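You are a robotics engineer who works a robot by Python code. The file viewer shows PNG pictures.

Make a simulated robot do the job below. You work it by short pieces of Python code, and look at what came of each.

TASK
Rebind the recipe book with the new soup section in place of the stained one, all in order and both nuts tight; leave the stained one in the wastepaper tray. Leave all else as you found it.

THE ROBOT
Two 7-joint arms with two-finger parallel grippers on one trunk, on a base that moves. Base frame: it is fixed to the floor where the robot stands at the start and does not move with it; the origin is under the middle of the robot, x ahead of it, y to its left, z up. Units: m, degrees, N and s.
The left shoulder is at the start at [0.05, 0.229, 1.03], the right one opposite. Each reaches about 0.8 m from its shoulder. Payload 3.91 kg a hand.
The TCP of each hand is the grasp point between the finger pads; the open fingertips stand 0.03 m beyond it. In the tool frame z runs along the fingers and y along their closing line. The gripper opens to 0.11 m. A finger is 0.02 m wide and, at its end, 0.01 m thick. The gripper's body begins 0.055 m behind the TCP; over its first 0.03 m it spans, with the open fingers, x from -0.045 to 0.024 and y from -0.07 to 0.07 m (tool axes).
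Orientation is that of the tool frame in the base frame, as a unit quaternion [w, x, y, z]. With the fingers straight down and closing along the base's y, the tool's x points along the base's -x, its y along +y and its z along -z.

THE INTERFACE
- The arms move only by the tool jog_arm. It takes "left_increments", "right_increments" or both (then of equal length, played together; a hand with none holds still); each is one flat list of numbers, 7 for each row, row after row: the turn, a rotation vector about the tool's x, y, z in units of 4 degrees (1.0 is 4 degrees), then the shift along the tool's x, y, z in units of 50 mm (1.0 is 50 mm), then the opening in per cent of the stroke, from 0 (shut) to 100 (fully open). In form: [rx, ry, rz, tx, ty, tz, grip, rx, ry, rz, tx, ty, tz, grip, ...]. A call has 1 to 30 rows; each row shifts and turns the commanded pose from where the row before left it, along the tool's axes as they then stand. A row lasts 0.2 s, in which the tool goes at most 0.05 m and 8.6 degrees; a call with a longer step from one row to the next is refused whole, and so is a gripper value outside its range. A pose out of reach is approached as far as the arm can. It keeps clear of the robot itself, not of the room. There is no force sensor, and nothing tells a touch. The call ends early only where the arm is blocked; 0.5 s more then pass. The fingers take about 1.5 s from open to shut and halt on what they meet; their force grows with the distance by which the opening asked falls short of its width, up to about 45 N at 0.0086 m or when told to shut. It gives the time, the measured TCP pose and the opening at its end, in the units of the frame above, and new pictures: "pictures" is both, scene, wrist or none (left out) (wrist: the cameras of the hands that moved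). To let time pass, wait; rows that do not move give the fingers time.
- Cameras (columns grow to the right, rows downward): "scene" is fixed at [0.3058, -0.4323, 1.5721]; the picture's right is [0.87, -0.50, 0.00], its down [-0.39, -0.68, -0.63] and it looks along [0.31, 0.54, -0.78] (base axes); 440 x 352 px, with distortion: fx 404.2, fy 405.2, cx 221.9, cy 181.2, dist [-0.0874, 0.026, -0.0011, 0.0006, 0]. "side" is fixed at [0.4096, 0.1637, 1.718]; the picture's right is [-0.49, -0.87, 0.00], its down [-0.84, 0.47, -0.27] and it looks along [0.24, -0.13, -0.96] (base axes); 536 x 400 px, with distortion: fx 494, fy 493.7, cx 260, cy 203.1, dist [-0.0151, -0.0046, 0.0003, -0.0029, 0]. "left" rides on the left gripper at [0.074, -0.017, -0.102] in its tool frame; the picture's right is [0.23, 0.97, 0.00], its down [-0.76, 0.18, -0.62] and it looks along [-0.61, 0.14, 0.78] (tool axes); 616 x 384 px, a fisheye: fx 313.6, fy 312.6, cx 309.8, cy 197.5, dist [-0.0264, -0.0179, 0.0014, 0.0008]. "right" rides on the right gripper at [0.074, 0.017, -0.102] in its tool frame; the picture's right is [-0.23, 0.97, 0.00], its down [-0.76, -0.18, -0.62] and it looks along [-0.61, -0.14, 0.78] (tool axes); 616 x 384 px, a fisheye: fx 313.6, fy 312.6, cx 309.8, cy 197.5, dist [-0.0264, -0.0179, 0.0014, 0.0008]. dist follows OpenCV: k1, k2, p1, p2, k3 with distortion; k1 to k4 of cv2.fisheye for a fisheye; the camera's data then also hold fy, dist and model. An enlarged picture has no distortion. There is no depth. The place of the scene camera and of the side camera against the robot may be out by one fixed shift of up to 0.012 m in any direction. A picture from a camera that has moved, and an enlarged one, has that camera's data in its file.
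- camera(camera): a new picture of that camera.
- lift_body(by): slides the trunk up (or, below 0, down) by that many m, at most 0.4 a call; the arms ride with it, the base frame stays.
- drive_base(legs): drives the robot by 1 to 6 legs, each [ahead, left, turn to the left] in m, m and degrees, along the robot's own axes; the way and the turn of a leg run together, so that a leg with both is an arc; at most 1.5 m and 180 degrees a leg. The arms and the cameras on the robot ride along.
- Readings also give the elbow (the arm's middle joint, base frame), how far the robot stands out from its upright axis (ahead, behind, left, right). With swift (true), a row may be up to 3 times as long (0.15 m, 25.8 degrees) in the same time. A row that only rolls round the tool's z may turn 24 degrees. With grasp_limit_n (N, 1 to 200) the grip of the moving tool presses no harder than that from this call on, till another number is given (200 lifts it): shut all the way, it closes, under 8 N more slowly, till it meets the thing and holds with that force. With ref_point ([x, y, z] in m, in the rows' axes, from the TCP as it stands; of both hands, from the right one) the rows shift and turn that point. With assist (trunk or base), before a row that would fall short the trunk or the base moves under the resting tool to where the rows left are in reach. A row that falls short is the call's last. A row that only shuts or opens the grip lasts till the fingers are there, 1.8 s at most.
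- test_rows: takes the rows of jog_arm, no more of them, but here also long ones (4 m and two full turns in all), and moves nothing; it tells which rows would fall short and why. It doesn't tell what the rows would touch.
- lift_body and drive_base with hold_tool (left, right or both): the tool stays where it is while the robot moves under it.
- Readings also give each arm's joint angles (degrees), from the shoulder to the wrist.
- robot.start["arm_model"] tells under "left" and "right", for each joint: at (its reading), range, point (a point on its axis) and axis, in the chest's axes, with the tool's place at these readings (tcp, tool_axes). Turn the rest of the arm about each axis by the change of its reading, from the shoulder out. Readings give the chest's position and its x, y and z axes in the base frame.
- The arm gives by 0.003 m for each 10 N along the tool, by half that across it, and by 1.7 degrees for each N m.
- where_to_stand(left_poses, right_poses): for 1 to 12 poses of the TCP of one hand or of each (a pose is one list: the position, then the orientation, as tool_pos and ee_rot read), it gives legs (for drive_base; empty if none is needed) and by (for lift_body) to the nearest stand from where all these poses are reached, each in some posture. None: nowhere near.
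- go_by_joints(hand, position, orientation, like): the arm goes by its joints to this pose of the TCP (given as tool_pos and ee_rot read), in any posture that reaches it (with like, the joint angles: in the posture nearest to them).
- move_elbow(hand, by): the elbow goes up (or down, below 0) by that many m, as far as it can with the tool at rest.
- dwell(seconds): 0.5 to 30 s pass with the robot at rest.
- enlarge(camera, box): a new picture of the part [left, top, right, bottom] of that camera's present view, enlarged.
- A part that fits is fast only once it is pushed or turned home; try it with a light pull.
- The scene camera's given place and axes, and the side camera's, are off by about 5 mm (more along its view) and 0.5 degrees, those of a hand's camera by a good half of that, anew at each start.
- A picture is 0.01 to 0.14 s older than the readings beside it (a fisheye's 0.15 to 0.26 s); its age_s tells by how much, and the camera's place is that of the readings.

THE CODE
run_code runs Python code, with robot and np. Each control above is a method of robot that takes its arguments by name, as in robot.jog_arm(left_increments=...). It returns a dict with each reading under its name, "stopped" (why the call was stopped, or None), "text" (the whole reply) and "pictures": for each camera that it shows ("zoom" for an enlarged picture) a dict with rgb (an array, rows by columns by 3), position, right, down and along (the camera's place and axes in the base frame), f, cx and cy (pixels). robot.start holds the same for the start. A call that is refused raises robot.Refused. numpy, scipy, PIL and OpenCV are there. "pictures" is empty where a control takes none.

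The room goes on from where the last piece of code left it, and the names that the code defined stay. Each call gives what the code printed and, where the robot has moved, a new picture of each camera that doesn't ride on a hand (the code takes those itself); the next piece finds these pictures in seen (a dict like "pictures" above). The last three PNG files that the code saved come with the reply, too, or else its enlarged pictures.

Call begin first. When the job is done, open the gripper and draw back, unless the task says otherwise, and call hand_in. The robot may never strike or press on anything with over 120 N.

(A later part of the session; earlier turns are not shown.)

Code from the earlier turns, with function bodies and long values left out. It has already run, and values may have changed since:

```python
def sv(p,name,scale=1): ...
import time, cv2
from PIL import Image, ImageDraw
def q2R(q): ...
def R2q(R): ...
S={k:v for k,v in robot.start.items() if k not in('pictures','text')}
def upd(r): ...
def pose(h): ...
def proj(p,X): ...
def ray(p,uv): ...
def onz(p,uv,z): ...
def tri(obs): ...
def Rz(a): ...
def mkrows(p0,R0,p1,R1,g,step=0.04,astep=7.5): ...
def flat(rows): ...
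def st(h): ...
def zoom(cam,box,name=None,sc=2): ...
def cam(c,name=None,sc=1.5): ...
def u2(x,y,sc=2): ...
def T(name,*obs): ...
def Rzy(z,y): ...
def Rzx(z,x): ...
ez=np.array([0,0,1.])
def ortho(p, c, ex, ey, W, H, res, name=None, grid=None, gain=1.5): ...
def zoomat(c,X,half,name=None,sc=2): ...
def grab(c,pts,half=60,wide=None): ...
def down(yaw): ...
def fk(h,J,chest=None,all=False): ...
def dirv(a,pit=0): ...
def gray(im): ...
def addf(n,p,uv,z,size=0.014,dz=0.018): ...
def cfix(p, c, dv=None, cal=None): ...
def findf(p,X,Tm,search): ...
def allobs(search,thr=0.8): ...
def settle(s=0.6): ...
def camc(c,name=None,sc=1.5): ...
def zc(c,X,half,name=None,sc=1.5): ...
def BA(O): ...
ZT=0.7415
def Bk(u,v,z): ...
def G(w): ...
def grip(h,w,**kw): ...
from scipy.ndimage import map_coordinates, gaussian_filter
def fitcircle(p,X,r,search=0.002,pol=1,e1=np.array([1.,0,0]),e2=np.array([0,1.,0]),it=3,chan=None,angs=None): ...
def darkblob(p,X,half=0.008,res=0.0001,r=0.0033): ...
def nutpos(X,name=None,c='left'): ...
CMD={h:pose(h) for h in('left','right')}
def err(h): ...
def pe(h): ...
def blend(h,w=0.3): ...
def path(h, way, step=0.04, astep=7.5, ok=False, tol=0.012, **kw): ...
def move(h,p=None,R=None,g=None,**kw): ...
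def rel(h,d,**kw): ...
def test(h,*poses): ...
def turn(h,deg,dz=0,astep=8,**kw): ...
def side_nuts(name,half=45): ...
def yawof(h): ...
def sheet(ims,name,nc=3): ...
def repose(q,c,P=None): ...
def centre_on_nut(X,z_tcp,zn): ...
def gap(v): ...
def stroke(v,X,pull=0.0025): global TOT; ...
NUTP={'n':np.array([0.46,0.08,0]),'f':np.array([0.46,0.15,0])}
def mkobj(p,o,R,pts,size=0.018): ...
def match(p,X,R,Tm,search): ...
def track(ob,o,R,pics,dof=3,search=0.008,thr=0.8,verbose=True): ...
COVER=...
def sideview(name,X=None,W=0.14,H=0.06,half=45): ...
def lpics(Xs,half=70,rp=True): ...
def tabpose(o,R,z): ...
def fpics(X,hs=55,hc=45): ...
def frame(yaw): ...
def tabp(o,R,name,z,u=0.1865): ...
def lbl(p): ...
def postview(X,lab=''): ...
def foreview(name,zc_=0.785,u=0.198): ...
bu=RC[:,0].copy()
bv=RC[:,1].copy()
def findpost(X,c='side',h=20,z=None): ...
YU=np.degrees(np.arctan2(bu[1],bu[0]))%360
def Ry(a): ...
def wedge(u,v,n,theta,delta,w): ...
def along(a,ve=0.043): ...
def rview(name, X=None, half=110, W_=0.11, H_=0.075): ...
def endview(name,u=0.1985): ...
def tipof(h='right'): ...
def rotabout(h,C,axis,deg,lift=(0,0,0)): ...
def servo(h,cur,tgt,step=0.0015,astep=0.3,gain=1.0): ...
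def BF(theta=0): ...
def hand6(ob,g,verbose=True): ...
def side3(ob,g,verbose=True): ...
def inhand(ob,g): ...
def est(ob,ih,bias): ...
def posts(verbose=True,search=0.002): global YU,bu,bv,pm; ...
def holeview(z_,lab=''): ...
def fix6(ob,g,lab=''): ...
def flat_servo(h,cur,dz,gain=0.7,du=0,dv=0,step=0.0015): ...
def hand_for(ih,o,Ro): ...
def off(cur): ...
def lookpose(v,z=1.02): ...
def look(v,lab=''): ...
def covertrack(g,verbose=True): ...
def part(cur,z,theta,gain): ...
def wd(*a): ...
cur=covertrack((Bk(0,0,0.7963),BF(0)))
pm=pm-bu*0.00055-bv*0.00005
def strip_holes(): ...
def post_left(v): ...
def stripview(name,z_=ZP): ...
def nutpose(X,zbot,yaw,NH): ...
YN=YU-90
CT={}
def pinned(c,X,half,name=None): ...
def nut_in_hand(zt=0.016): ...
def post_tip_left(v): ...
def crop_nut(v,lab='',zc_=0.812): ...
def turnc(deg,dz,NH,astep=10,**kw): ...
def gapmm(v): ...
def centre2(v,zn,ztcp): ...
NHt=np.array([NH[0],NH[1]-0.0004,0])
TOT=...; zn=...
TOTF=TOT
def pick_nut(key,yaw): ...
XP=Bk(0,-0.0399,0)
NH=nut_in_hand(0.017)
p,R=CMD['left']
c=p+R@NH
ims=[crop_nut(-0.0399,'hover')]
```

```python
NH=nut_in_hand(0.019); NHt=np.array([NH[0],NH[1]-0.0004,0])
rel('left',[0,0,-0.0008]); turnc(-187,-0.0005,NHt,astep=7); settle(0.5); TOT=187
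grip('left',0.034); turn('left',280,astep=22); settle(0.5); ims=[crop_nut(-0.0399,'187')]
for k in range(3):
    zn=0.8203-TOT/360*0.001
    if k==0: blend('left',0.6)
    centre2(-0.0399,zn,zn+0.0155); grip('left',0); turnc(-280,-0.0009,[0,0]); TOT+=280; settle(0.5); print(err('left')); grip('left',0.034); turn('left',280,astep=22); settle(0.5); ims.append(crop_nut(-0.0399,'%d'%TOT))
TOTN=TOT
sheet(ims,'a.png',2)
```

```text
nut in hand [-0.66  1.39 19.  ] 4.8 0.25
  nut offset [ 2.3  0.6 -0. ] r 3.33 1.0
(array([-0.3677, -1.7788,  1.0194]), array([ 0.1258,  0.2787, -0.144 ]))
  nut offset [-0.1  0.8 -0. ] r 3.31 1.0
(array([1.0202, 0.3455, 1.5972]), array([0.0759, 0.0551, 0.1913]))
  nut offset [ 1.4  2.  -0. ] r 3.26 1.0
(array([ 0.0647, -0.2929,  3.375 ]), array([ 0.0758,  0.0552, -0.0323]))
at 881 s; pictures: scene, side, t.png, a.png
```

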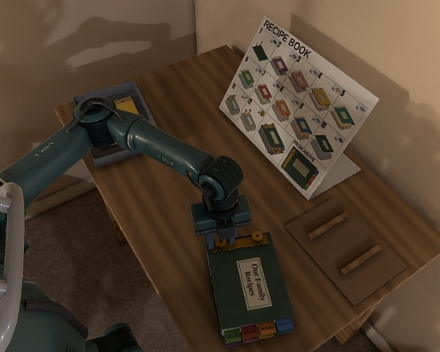

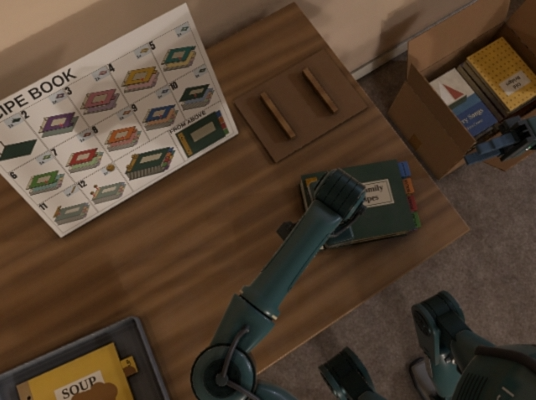

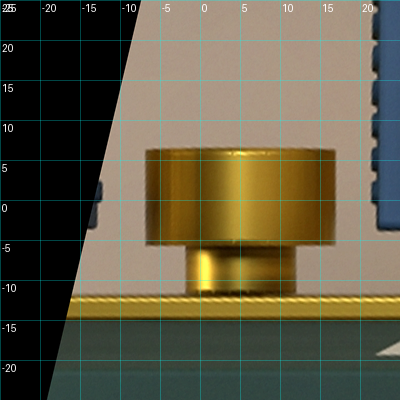

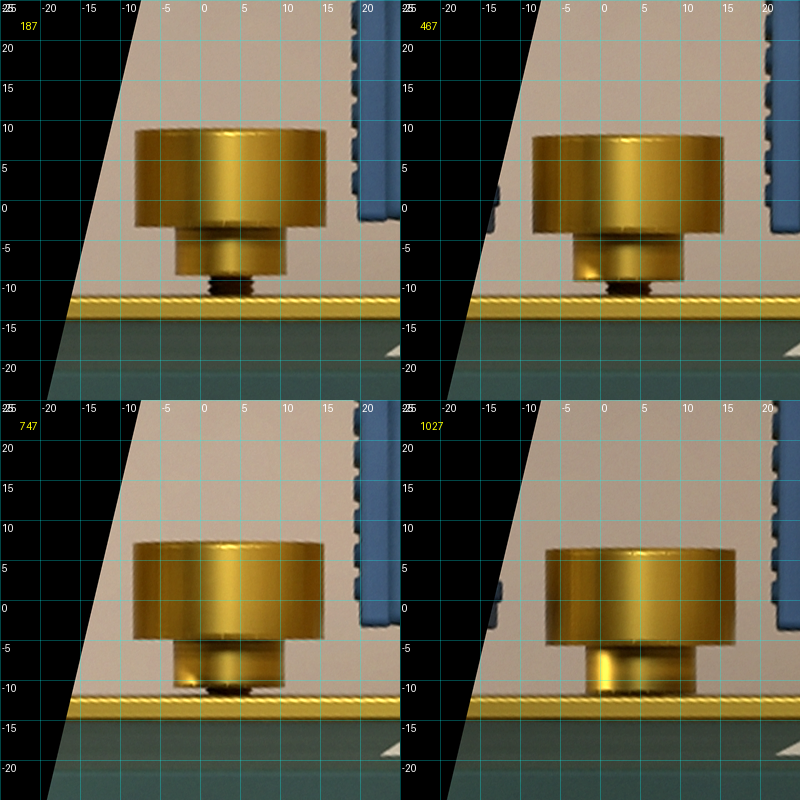

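```python
def bookpose(verbose=True):
    global cur
    X=cur[0]+cur[1]@[0.1,0,0]
    r=track(COVER,cur[0]*[1,1,0]+ez*0.7963,Rz(np.degrees(np.arctan2(cur[1][1,0],cur[1][0,0]))),[zc('side',X,55),zc('scene',X,45)],3,search=0.012,verbose=verbose)
    if r: cur=r
    return r
bookpose()
REL=(np.array([-0.00099,-0.0008]),0.19)  # posts relative to the cover, from the earlier pictures
def setbook():
    global pm,bu,bv,YU
    YU=(np.degrees(np.arctan2(cur[1][1,0],cur[1][0,0]))+REL[1])%360; bu=Rz(YU)[:,0]; bv=Rz(YU)[:,1]; pm=cur[0]*[1,1,0]+bu*REL[0][0]+bv*REL[0][1]
setbook(); print(pm,YU)
blend('left',0.6)
zn=0.8175; centre2(-0.0399,zn,zn+0.0155); grip('left',0)
for k in range(4):
    turnc(-70,-0.0002,[0,0],astep=6); TOTN+=70; settle(0.5); print(TOTN,err('left')); y0=YU; bookpose(); setbook()
    if abs(YU-y0)>2: break
grip('left',0.034); turn('left',70*(k+1),astep=22); settle(0.5)
sheet([crop_nut(-0.0399,'near %d'%TOTN),crop_nut(0.0399,'far %d'%TOTF)],'a.png',2)
```

```text
track n 14 med mm 0.09 max 0.22 o [ 0.5739 -0.0539  0.7963] yaw -109.46 pitch(up at fore) 0.00 roll 0.00
[ 0.5735 -0.0527  0.    ] 250.72546649976258
  nut offset [ 0.5 -0.   0. ] r 3.31 1.0
1097 (array([1.4322, 0.0924, 0.8   ]), array([0.122 , 0.1667, 0.0846]))
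track n 14 med mm 0.09 max 0.21 o [ 0.5731 -0.0536  0.7963] yaw -109.27 pitch(up at fore) 0.00 roll 0.00
1167 (array([-0.3678, -1.1076,  2.8   ]), array([-0.1712, -0.0815, -0.1393]))
track n 14 med mm 0.08 max 0.20 o [ 0.573  -0.0536  0.7963] yaw -109.24 pitch(up at fore) 0.00 roll 0.00
1237 (array([-1.3678, -2.6076,  2.    ]), array([-0.2049,  0.0642,  0.1915]))
track n 14 med mm 0.08 max 0.25 o [ 0.573  -0.0535  0.7963] yaw -109.26 pitch(up at fore) 0.00 roll 0.00
1307 (array([-1.3678, -0.4076,  3.1   ]), array([ 0.06  , -0.238 ,  0.3118]))
track n 14 med mm 0.06 max 0.16 o [ 0.5732 -0.0537  0.7963] yaw -109.36 pitch(up at fore) 0.00 roll 0.00
at 901 s; pictures: scene, side, t.png, a.png
```

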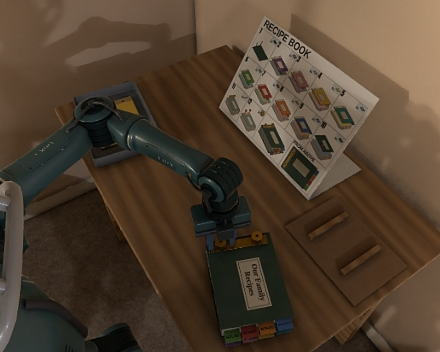

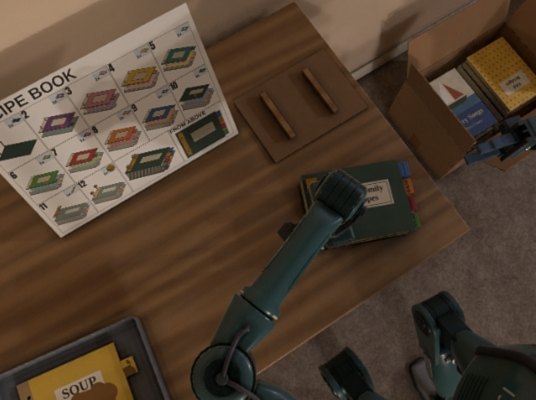

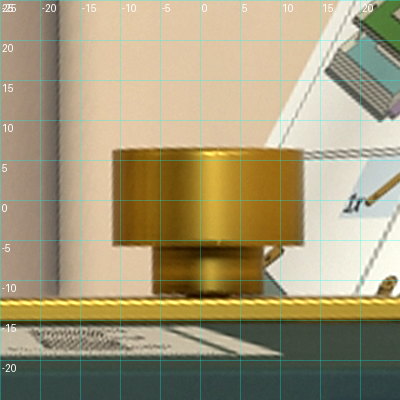

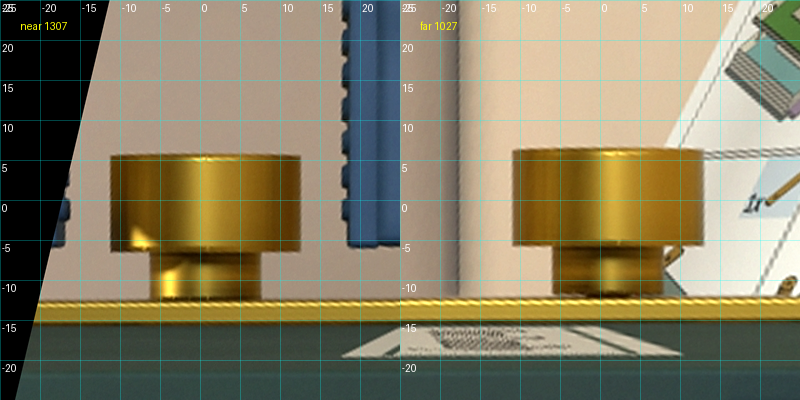

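```python
def tighten(v,steps,deg=35,zn=0.8168):
    centre2(v,zn,zn+0.015); grip('left',0); tot=0; stop=False
    for k in range(steps):
        turnc(-deg,-deg/360*0.001,[0,0],astep=5); tot+=deg; settle(0.5); y0=YU; bookpose(False); setbook(); print(tot,'give z %.2f'%err('left')[1][2],'book dyaw %.2f'%(YU-y0),'w',S['left_width'])
        if abs(YU-y0)>1.5: stop=True; break
    grip('left',0.034); turn('left',tot,astep=22); settle(0.5); return tot,stop
def goto_nut(v,zn=0.8168):
    rel('left',[0,0,0.03],step=0.015); move('left',Bk(0,v,0.863)); settle(0.5); blend('left',0.6); move('left',Bk(0,v,zn+0.016),step=0.01)
goto_nut(0.0399,0.8175); t,s=tighten(0.0399,4,70,0.8175); TOTF+=t; ims=[crop_nut(0.0399,'far %d'%TOTF)]
if not s:
    t,s=tighten(0.0399,8,30); TOTF+=t; ims.append(crop_nut(0.0399,'far %d'%TOTF))
ims.append(crop_nut(-0.0399,'near %d'%TOTN)); sheet(ims,'a.png',3)
```

```text
nut offset [-0.8  3.   0. ] r 3.32 0.9833333333333333
Traceback (most recent call last):
  File "code96", line 10, in <module>
    goto_nut(0.0399,0.8175); t,s=tighten(0.0399,4,70,0.8175); TOTF+=t; ims=[crop_nut(0.0399,'far %d'%TOTF)]
                                 ~~~~~~~^^^^^^^^^^^^^^^^^^^^
  File "code96", line 3, in tighten
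    centre2(v,zn,zn+0.015); grip('left',0); tot=0; stop=False
    ~~~~~~~^^^^^^^^^^^^^^^
  File "code91", line 13, in centre2
    if np.linalg.norm(d)>0.003 or q<0.7: raise RuntimeError('nut not where expected')
                                         ^^^^^^^^^^^^^^^^^^^^^^^^^^^^^^^^^^^^^^^^^^^^
RuntimeError: nut not where expected
at 904 s; pictures: scene, side, 1725_zoom.png
```

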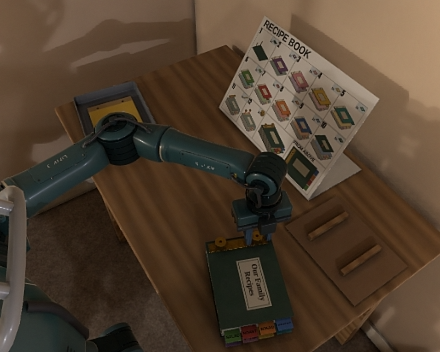

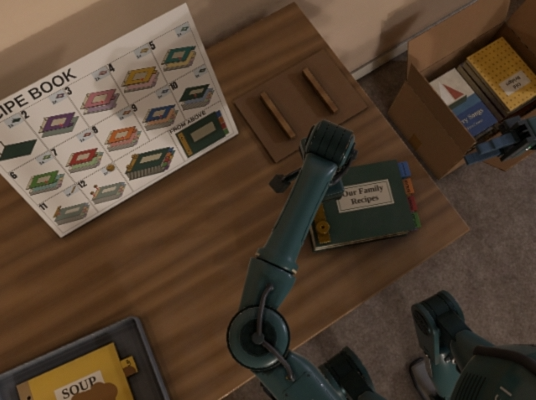

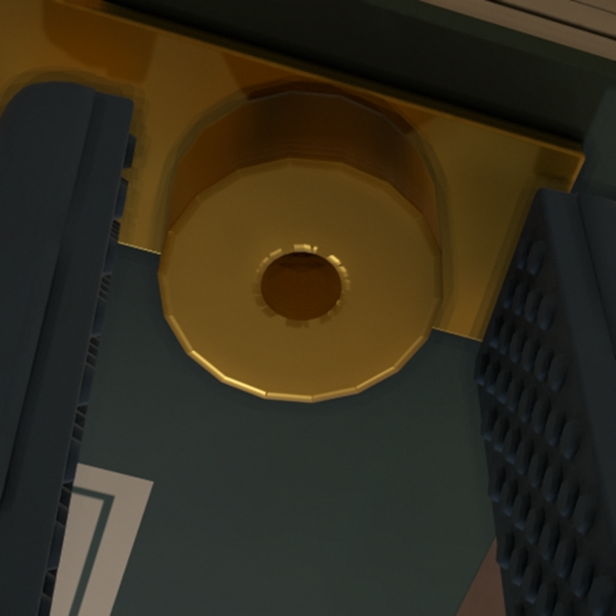

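```python
CT['left']=(np.array([0.074,-0.0179,-0.102]),CT['left'][1])
def lat(v,zn):
    settle(0.5); p,R=CMD['left']; X=np.r_[p[:2],zn]; z=pinned('left',X,55); X1=darkblob(z,X,half=0.006); Xc,r,q=fitcircle(z,X1,0.0033,0.0012)
    l=R.T@(Xc-p); assert q>0.7 and abs(r-0.0033)<0.0002 and np.hypot(l[0],l[1])<0.005,(l,r,q); return l,R
def centre2(v,zn,ztcp):
    move('left',np.r_[CMD['left'][0][:2],ztcp])
    turn('left',-90,astep=22); l,R=lat(v,zn); rel('left',R[:,1]*l[1]*0.9)
    turn('left',90,astep=22); l2,R=lat(v,zn); rel('left',R[:,1]*l2[1]*0.9); print('  centring',(l*1000).round(1),(l2*1000).round(1))
t,s=tighten(0.0399,4,70,0.8175); TOTF+=t; ims=[crop_nut(0.0399,'far %d'%TOTF)]
if not s:
    t,s=tighten(0.0399,8,30); TOTF+=t; ims.append(crop_nut(0.0399,'far %d'%TOTF))
ims.append(crop_nut(-0.0399,'near %d'%TOTN)); sheet(ims,'a.png',3)
```

```text
centring [ 0.6 -2.2 15. ] [ 1.  -1.2 15. ]
70 give z 0.22 book dyaw 0.10 w 0.0223
140 give z 0.08 book dyaw -0.05 w 0.0223
210 give z 0.10 book dyaw -0.08 w 0.0223
280 give z 0.22 book dyaw -0.02 w 0.0223
  centring [ 2.4 -1.5 15. ] [ 1.1 -0.4 15. ]
30 give z 0.35 book dyaw 0.16 w 0.0226
60 give z 0.35 book dyaw 0.14 w 0.0226
90 give z 0.12 book dyaw 0.12 w 0.0226
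120 give z 0.36 book dyaw 0.13 w 0.0226
150 give z 0.04 book dyaw 0.06 w 0.0226
180 give z 0.96 book dyaw -0.41 w 0.0225
210 give z 1.08 book dyaw -0.12 w 0.0225
240 give z 0.80 book dyaw -0.06 w 0.0225
at 955 s; pictures: scene, side, t.png, a.png
```

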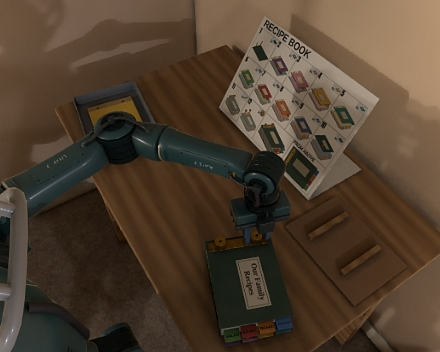

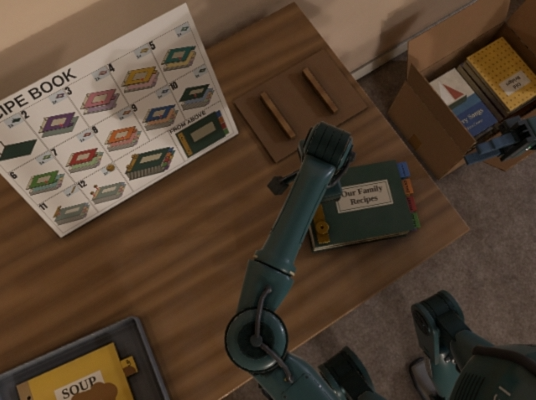

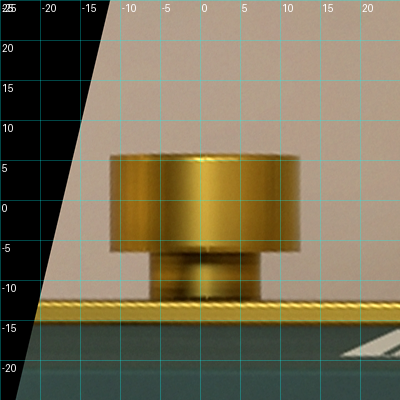

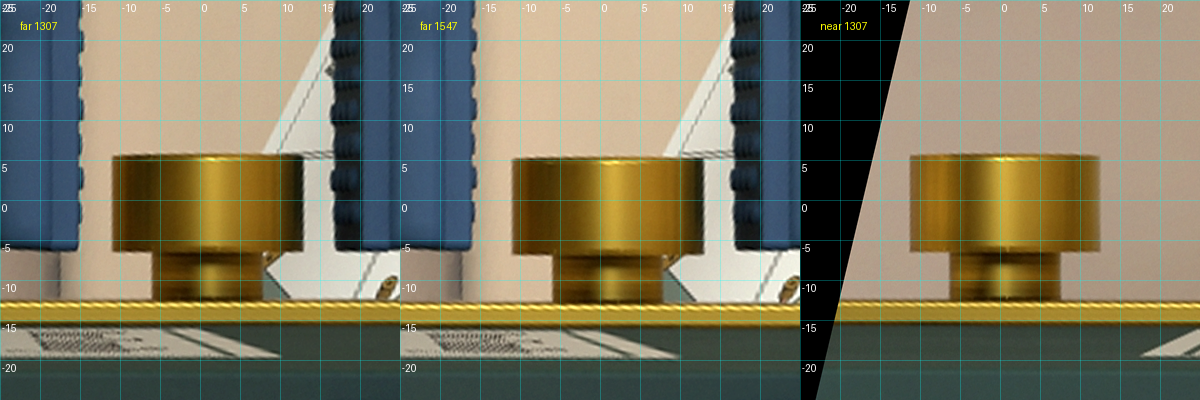

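```python
def tighten(v,steps,deg=35,zn=0.8168):
    centre2(v,zn,zn+0.015); grip('left',0); settle(0.5); g0=err('left')[1][2]; tot=0; stop=False; hard=0
    for k in range(steps):
        turnc(-deg,0 if hard else -deg/360*0.001,[0,0],astep=4); tot+=deg; settle(0.5); y0=YU; bookpose(False); setbook(); gv=err('left')[1][2]; print(tot,'give z %.2f'%gv,'book dyaw %.2f'%(YU-y0))
        hard=hard+1 if gv>0.6 else 0
        if abs(YU-y0)>1.5 or hard>=2: stop=True; break
    grip('left',0.034); turn('left',tot,astep=22); settle(0.5); return tot,stop
goto_nut(-0.0399); t,s=tighten(-0.0399,9,30); TOTN+=t; ims=[crop_nut(-0.0399,'near %d'%TOTN)]
goto_nut(0.0399); t,s=tighten(0.0399,4,15); ims.append(crop_nut(0.0399,'far again'))
sheet(ims,'a.png',2)
```

```text
centring [ 2.  -1.6 15. ] [ 1.2 -0.  15. ]
30 give z 0.32 book dyaw -0.05
60 give z 0.54 book dyaw -0.10
90 give z 0.08 book dyaw -0.16
120 give z 0.22 book dyaw -0.07
150 give z 0.41 book dyaw 0.08
180 give z 0.19 book dyaw -0.32
210 give z 0.32 book dyaw -0.03
240 give z 0.54 book dyaw -0.05
270 give z 0.55 book dyaw -0.04
  centring [ 1.2 -1.2 15. ] [ 0.6 -0.5 15. ]
15 give z 0.70 book dyaw 0.02
30 give z 0.77 book dyaw -0.07
at 1009 s; pictures: scene, side, t.png, a.png
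```

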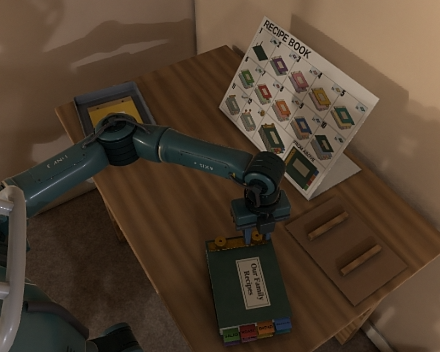

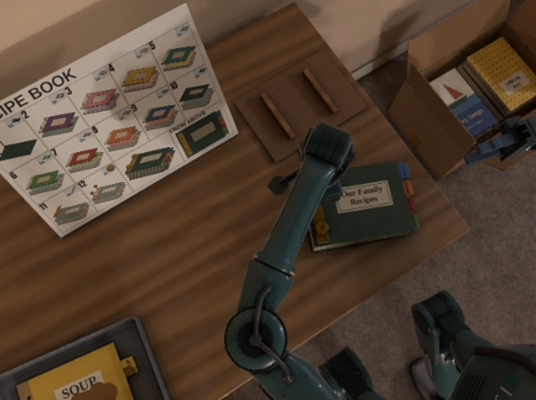

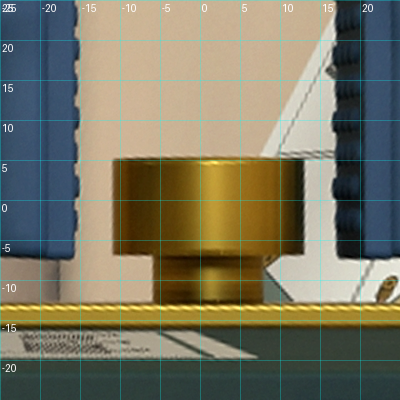

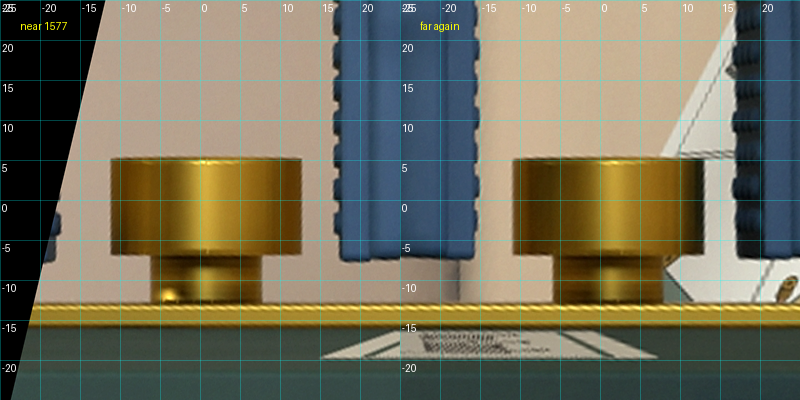

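```python
def phase(zn=0.8166):
    settle(0.5); p,R=CMD['left']; X=np.r_[p[:2],zn]; z=pinned('left',X,55); Xc,r,q=fitcircle(z,darkblob(z,X,half=0.006),0.0033,0.0012)
    im=ortho(z,Xc,[1,0,0],[0,1,0],0.03,0.03,0.00006,'/tmp/t.png',0.005,1.8)
    g=gaussian_filter(np.asarray(z['rgb']).astype(float).sum(2),1.0); A=np.radians(np.arange(0,360,1.)); rr=np.linspace(0.011,0.0128,91)
    P=Xc+rr[None,:,None]*np.stack([np.cos(A),np.sin(A),0*A],1)[:,None,:]; uv=proj(z,P.reshape(-1,3)); pr=map_coordinates(g,[uv[:,1],uv[:,0]],order=1).reshape(360,-1)
    e=rr[np.argmin(np.gradient(pr,axis=1),1)]; e=e-gaussian_filter(e,15,mode='wrap'); e=np.clip(e,-0.0002,0.0002); c=(e*np.exp(16j*A)).mean()
    return round(np.degrees(np.angle(c))/16,1),round(abs(c)*1000,3),np.asarray(Image.open('/tmp/t.png').convert('RGB'))
ims=[]
for v in(0.0399,-0.0399):
    if v<0: goto_nut(v); centre2(v,0.8166,0.8316)
    a=phase(); grip('left',0); settle(0.5); turnc(-12,0,[0,0],astep=2); settle(0.5); gv=err('left')[1][2]; grip('left',0.034); turn('left',12); b=phase(); print(v,'facet angle before/after',a[:2],b[:2],'give',round(gv,2)); ims+=[a[2],b[2]]
sheet([cv2.resize(i,(400,400)) for i in ims],'a.png',2)
```

```text
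0.0399 facet angle before/after (np.float64(7.0), np.float64(0.004)) (np.float64(0.7), np.float64(0.006)) give 0.72
  centring [ 0.7 -1.8 15. ] [ 0.7 -0.8 15. ]
-0.0399 facet angle before/after (np.float64(-8.8), np.float64(0.008)) (np.float64(-10.9), np.float64(0.009)) give 0.62
at 1029 s; pictures: scene, side, t.png, a.png
```

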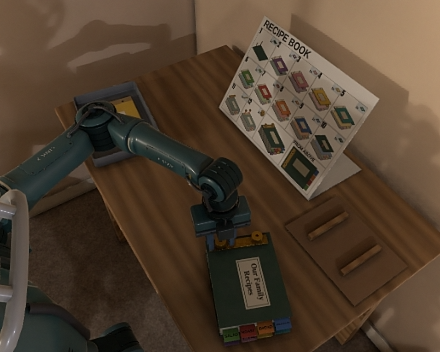

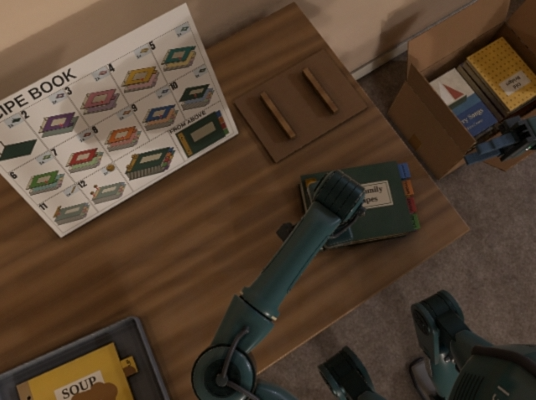

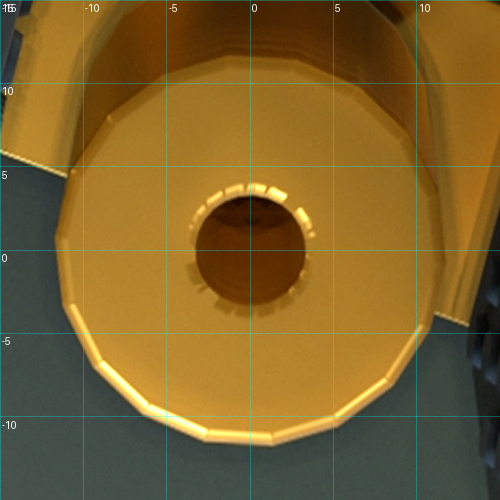

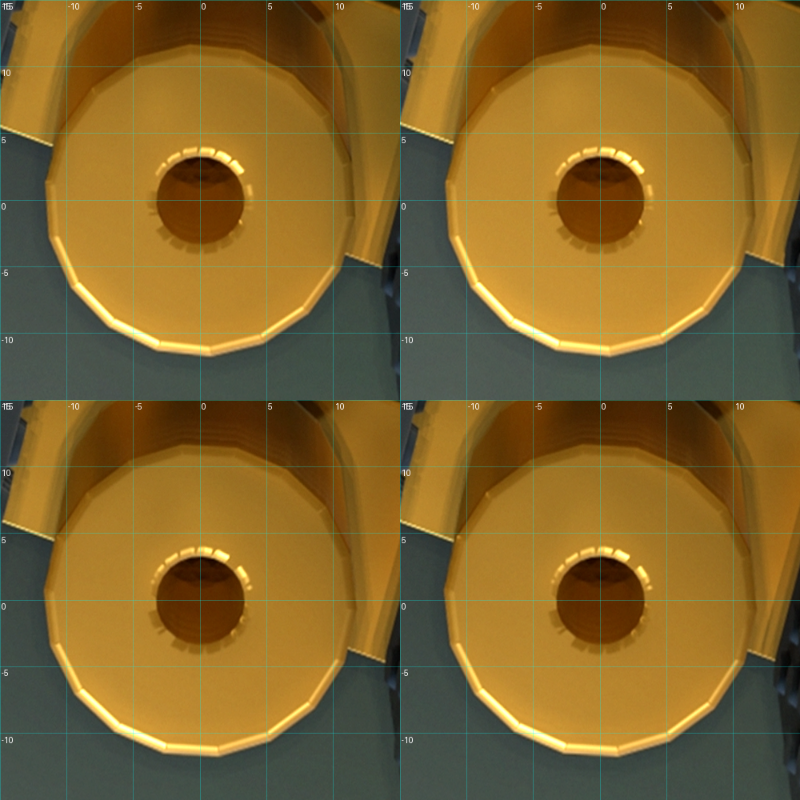

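```python
rel('left',[0,0,0.08],step=0.02); move('left',[0.5,0.08,0.95],down(130),g=100); move('left',[0.42,0.2,1.0],down(30)); settle()
bookpose(); setbook()
X=Bk(0.198,0,0.778); z=pinned('right',X,125); ortho(z,X,bv,ez,0.17,0.09,0.00017,'a.png',None,1.8)
zc('scene',Bk(0.1,0,0.79),62,'b.png',2)
move('right',[0.5,-0.48,0.8]); move('right',[0.45,-0.52,0.95],g=100); move('left',[0.36,0.12,1.05],down(0)); settle()
zoom('scene',[55,70,180,180],'c.png',1.5); st('left'); st('right')
```

```text
track n 20 med mm 0.08 max 0.13 o [ 0.5742 -0.052   0.7963] yaw -110.36 pitch(up at fore) 0.00 roll 0.00
left pos [0.3624 0.1191 1.0516] z [ 0.    -0.006 -1.   ] y [ 0.     1.    -0.006] w 0.11 J [136.0, 59.8, -89.1, 116.2, -48.4, 113.9, -114.2]
right pos [ 0.4497 -0.5191  0.9504] z [ 0.176   0.9844 -0.0041] y [-0.001   0.0044  1.    ] w 0.11 J [4.1, 59.7, 23.8, 90.3, 147.4, -92.2, 24.5]
at 1042 s; pictures: scene, side, a.png, b.png, c.png
```

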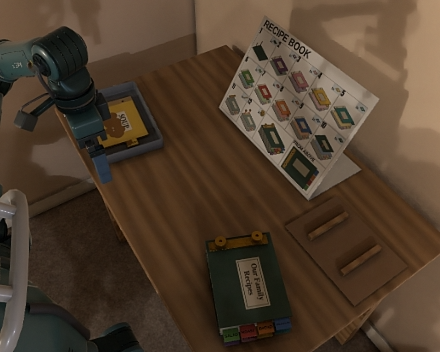

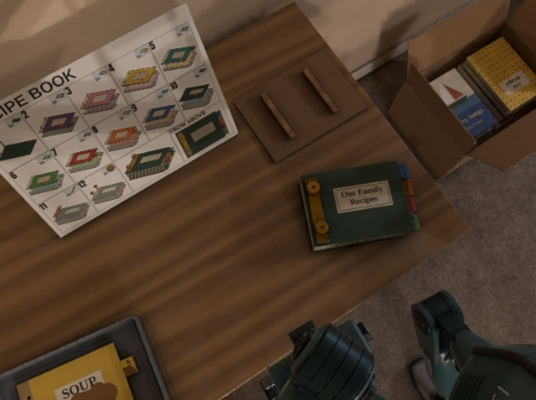

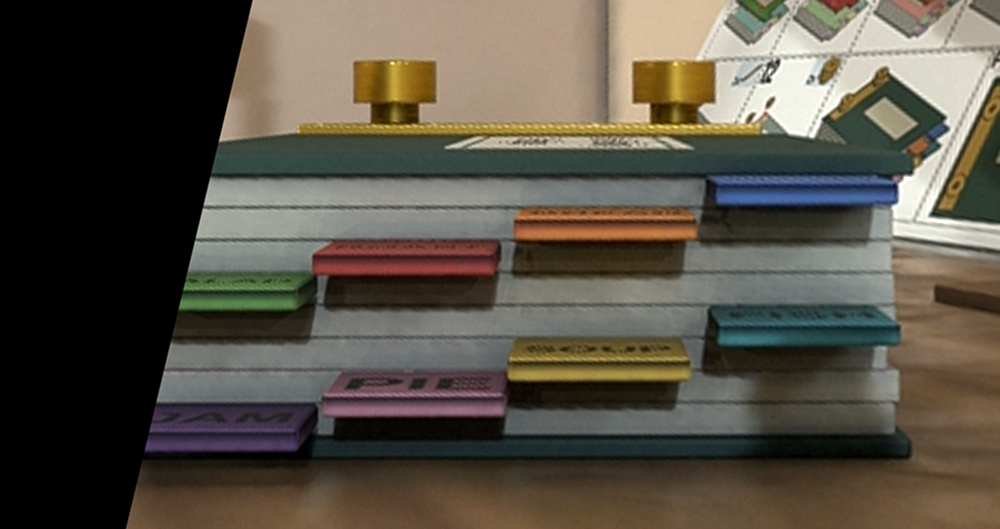

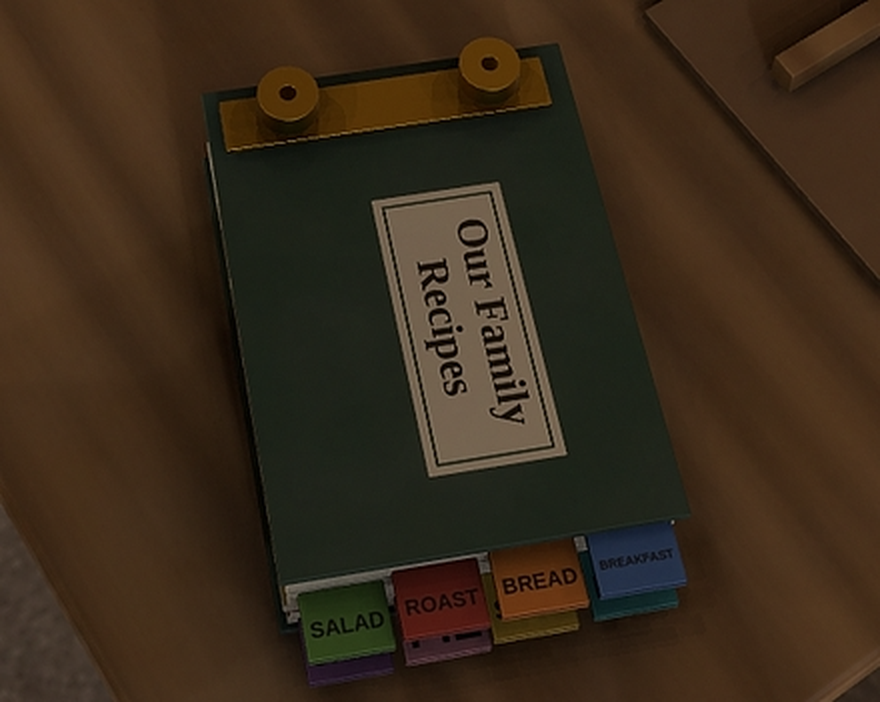

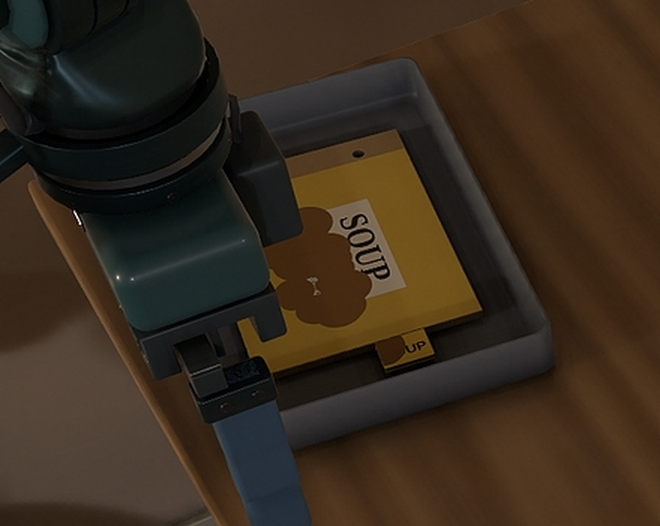

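Request:
hand_in()

```text
Handed in.
```

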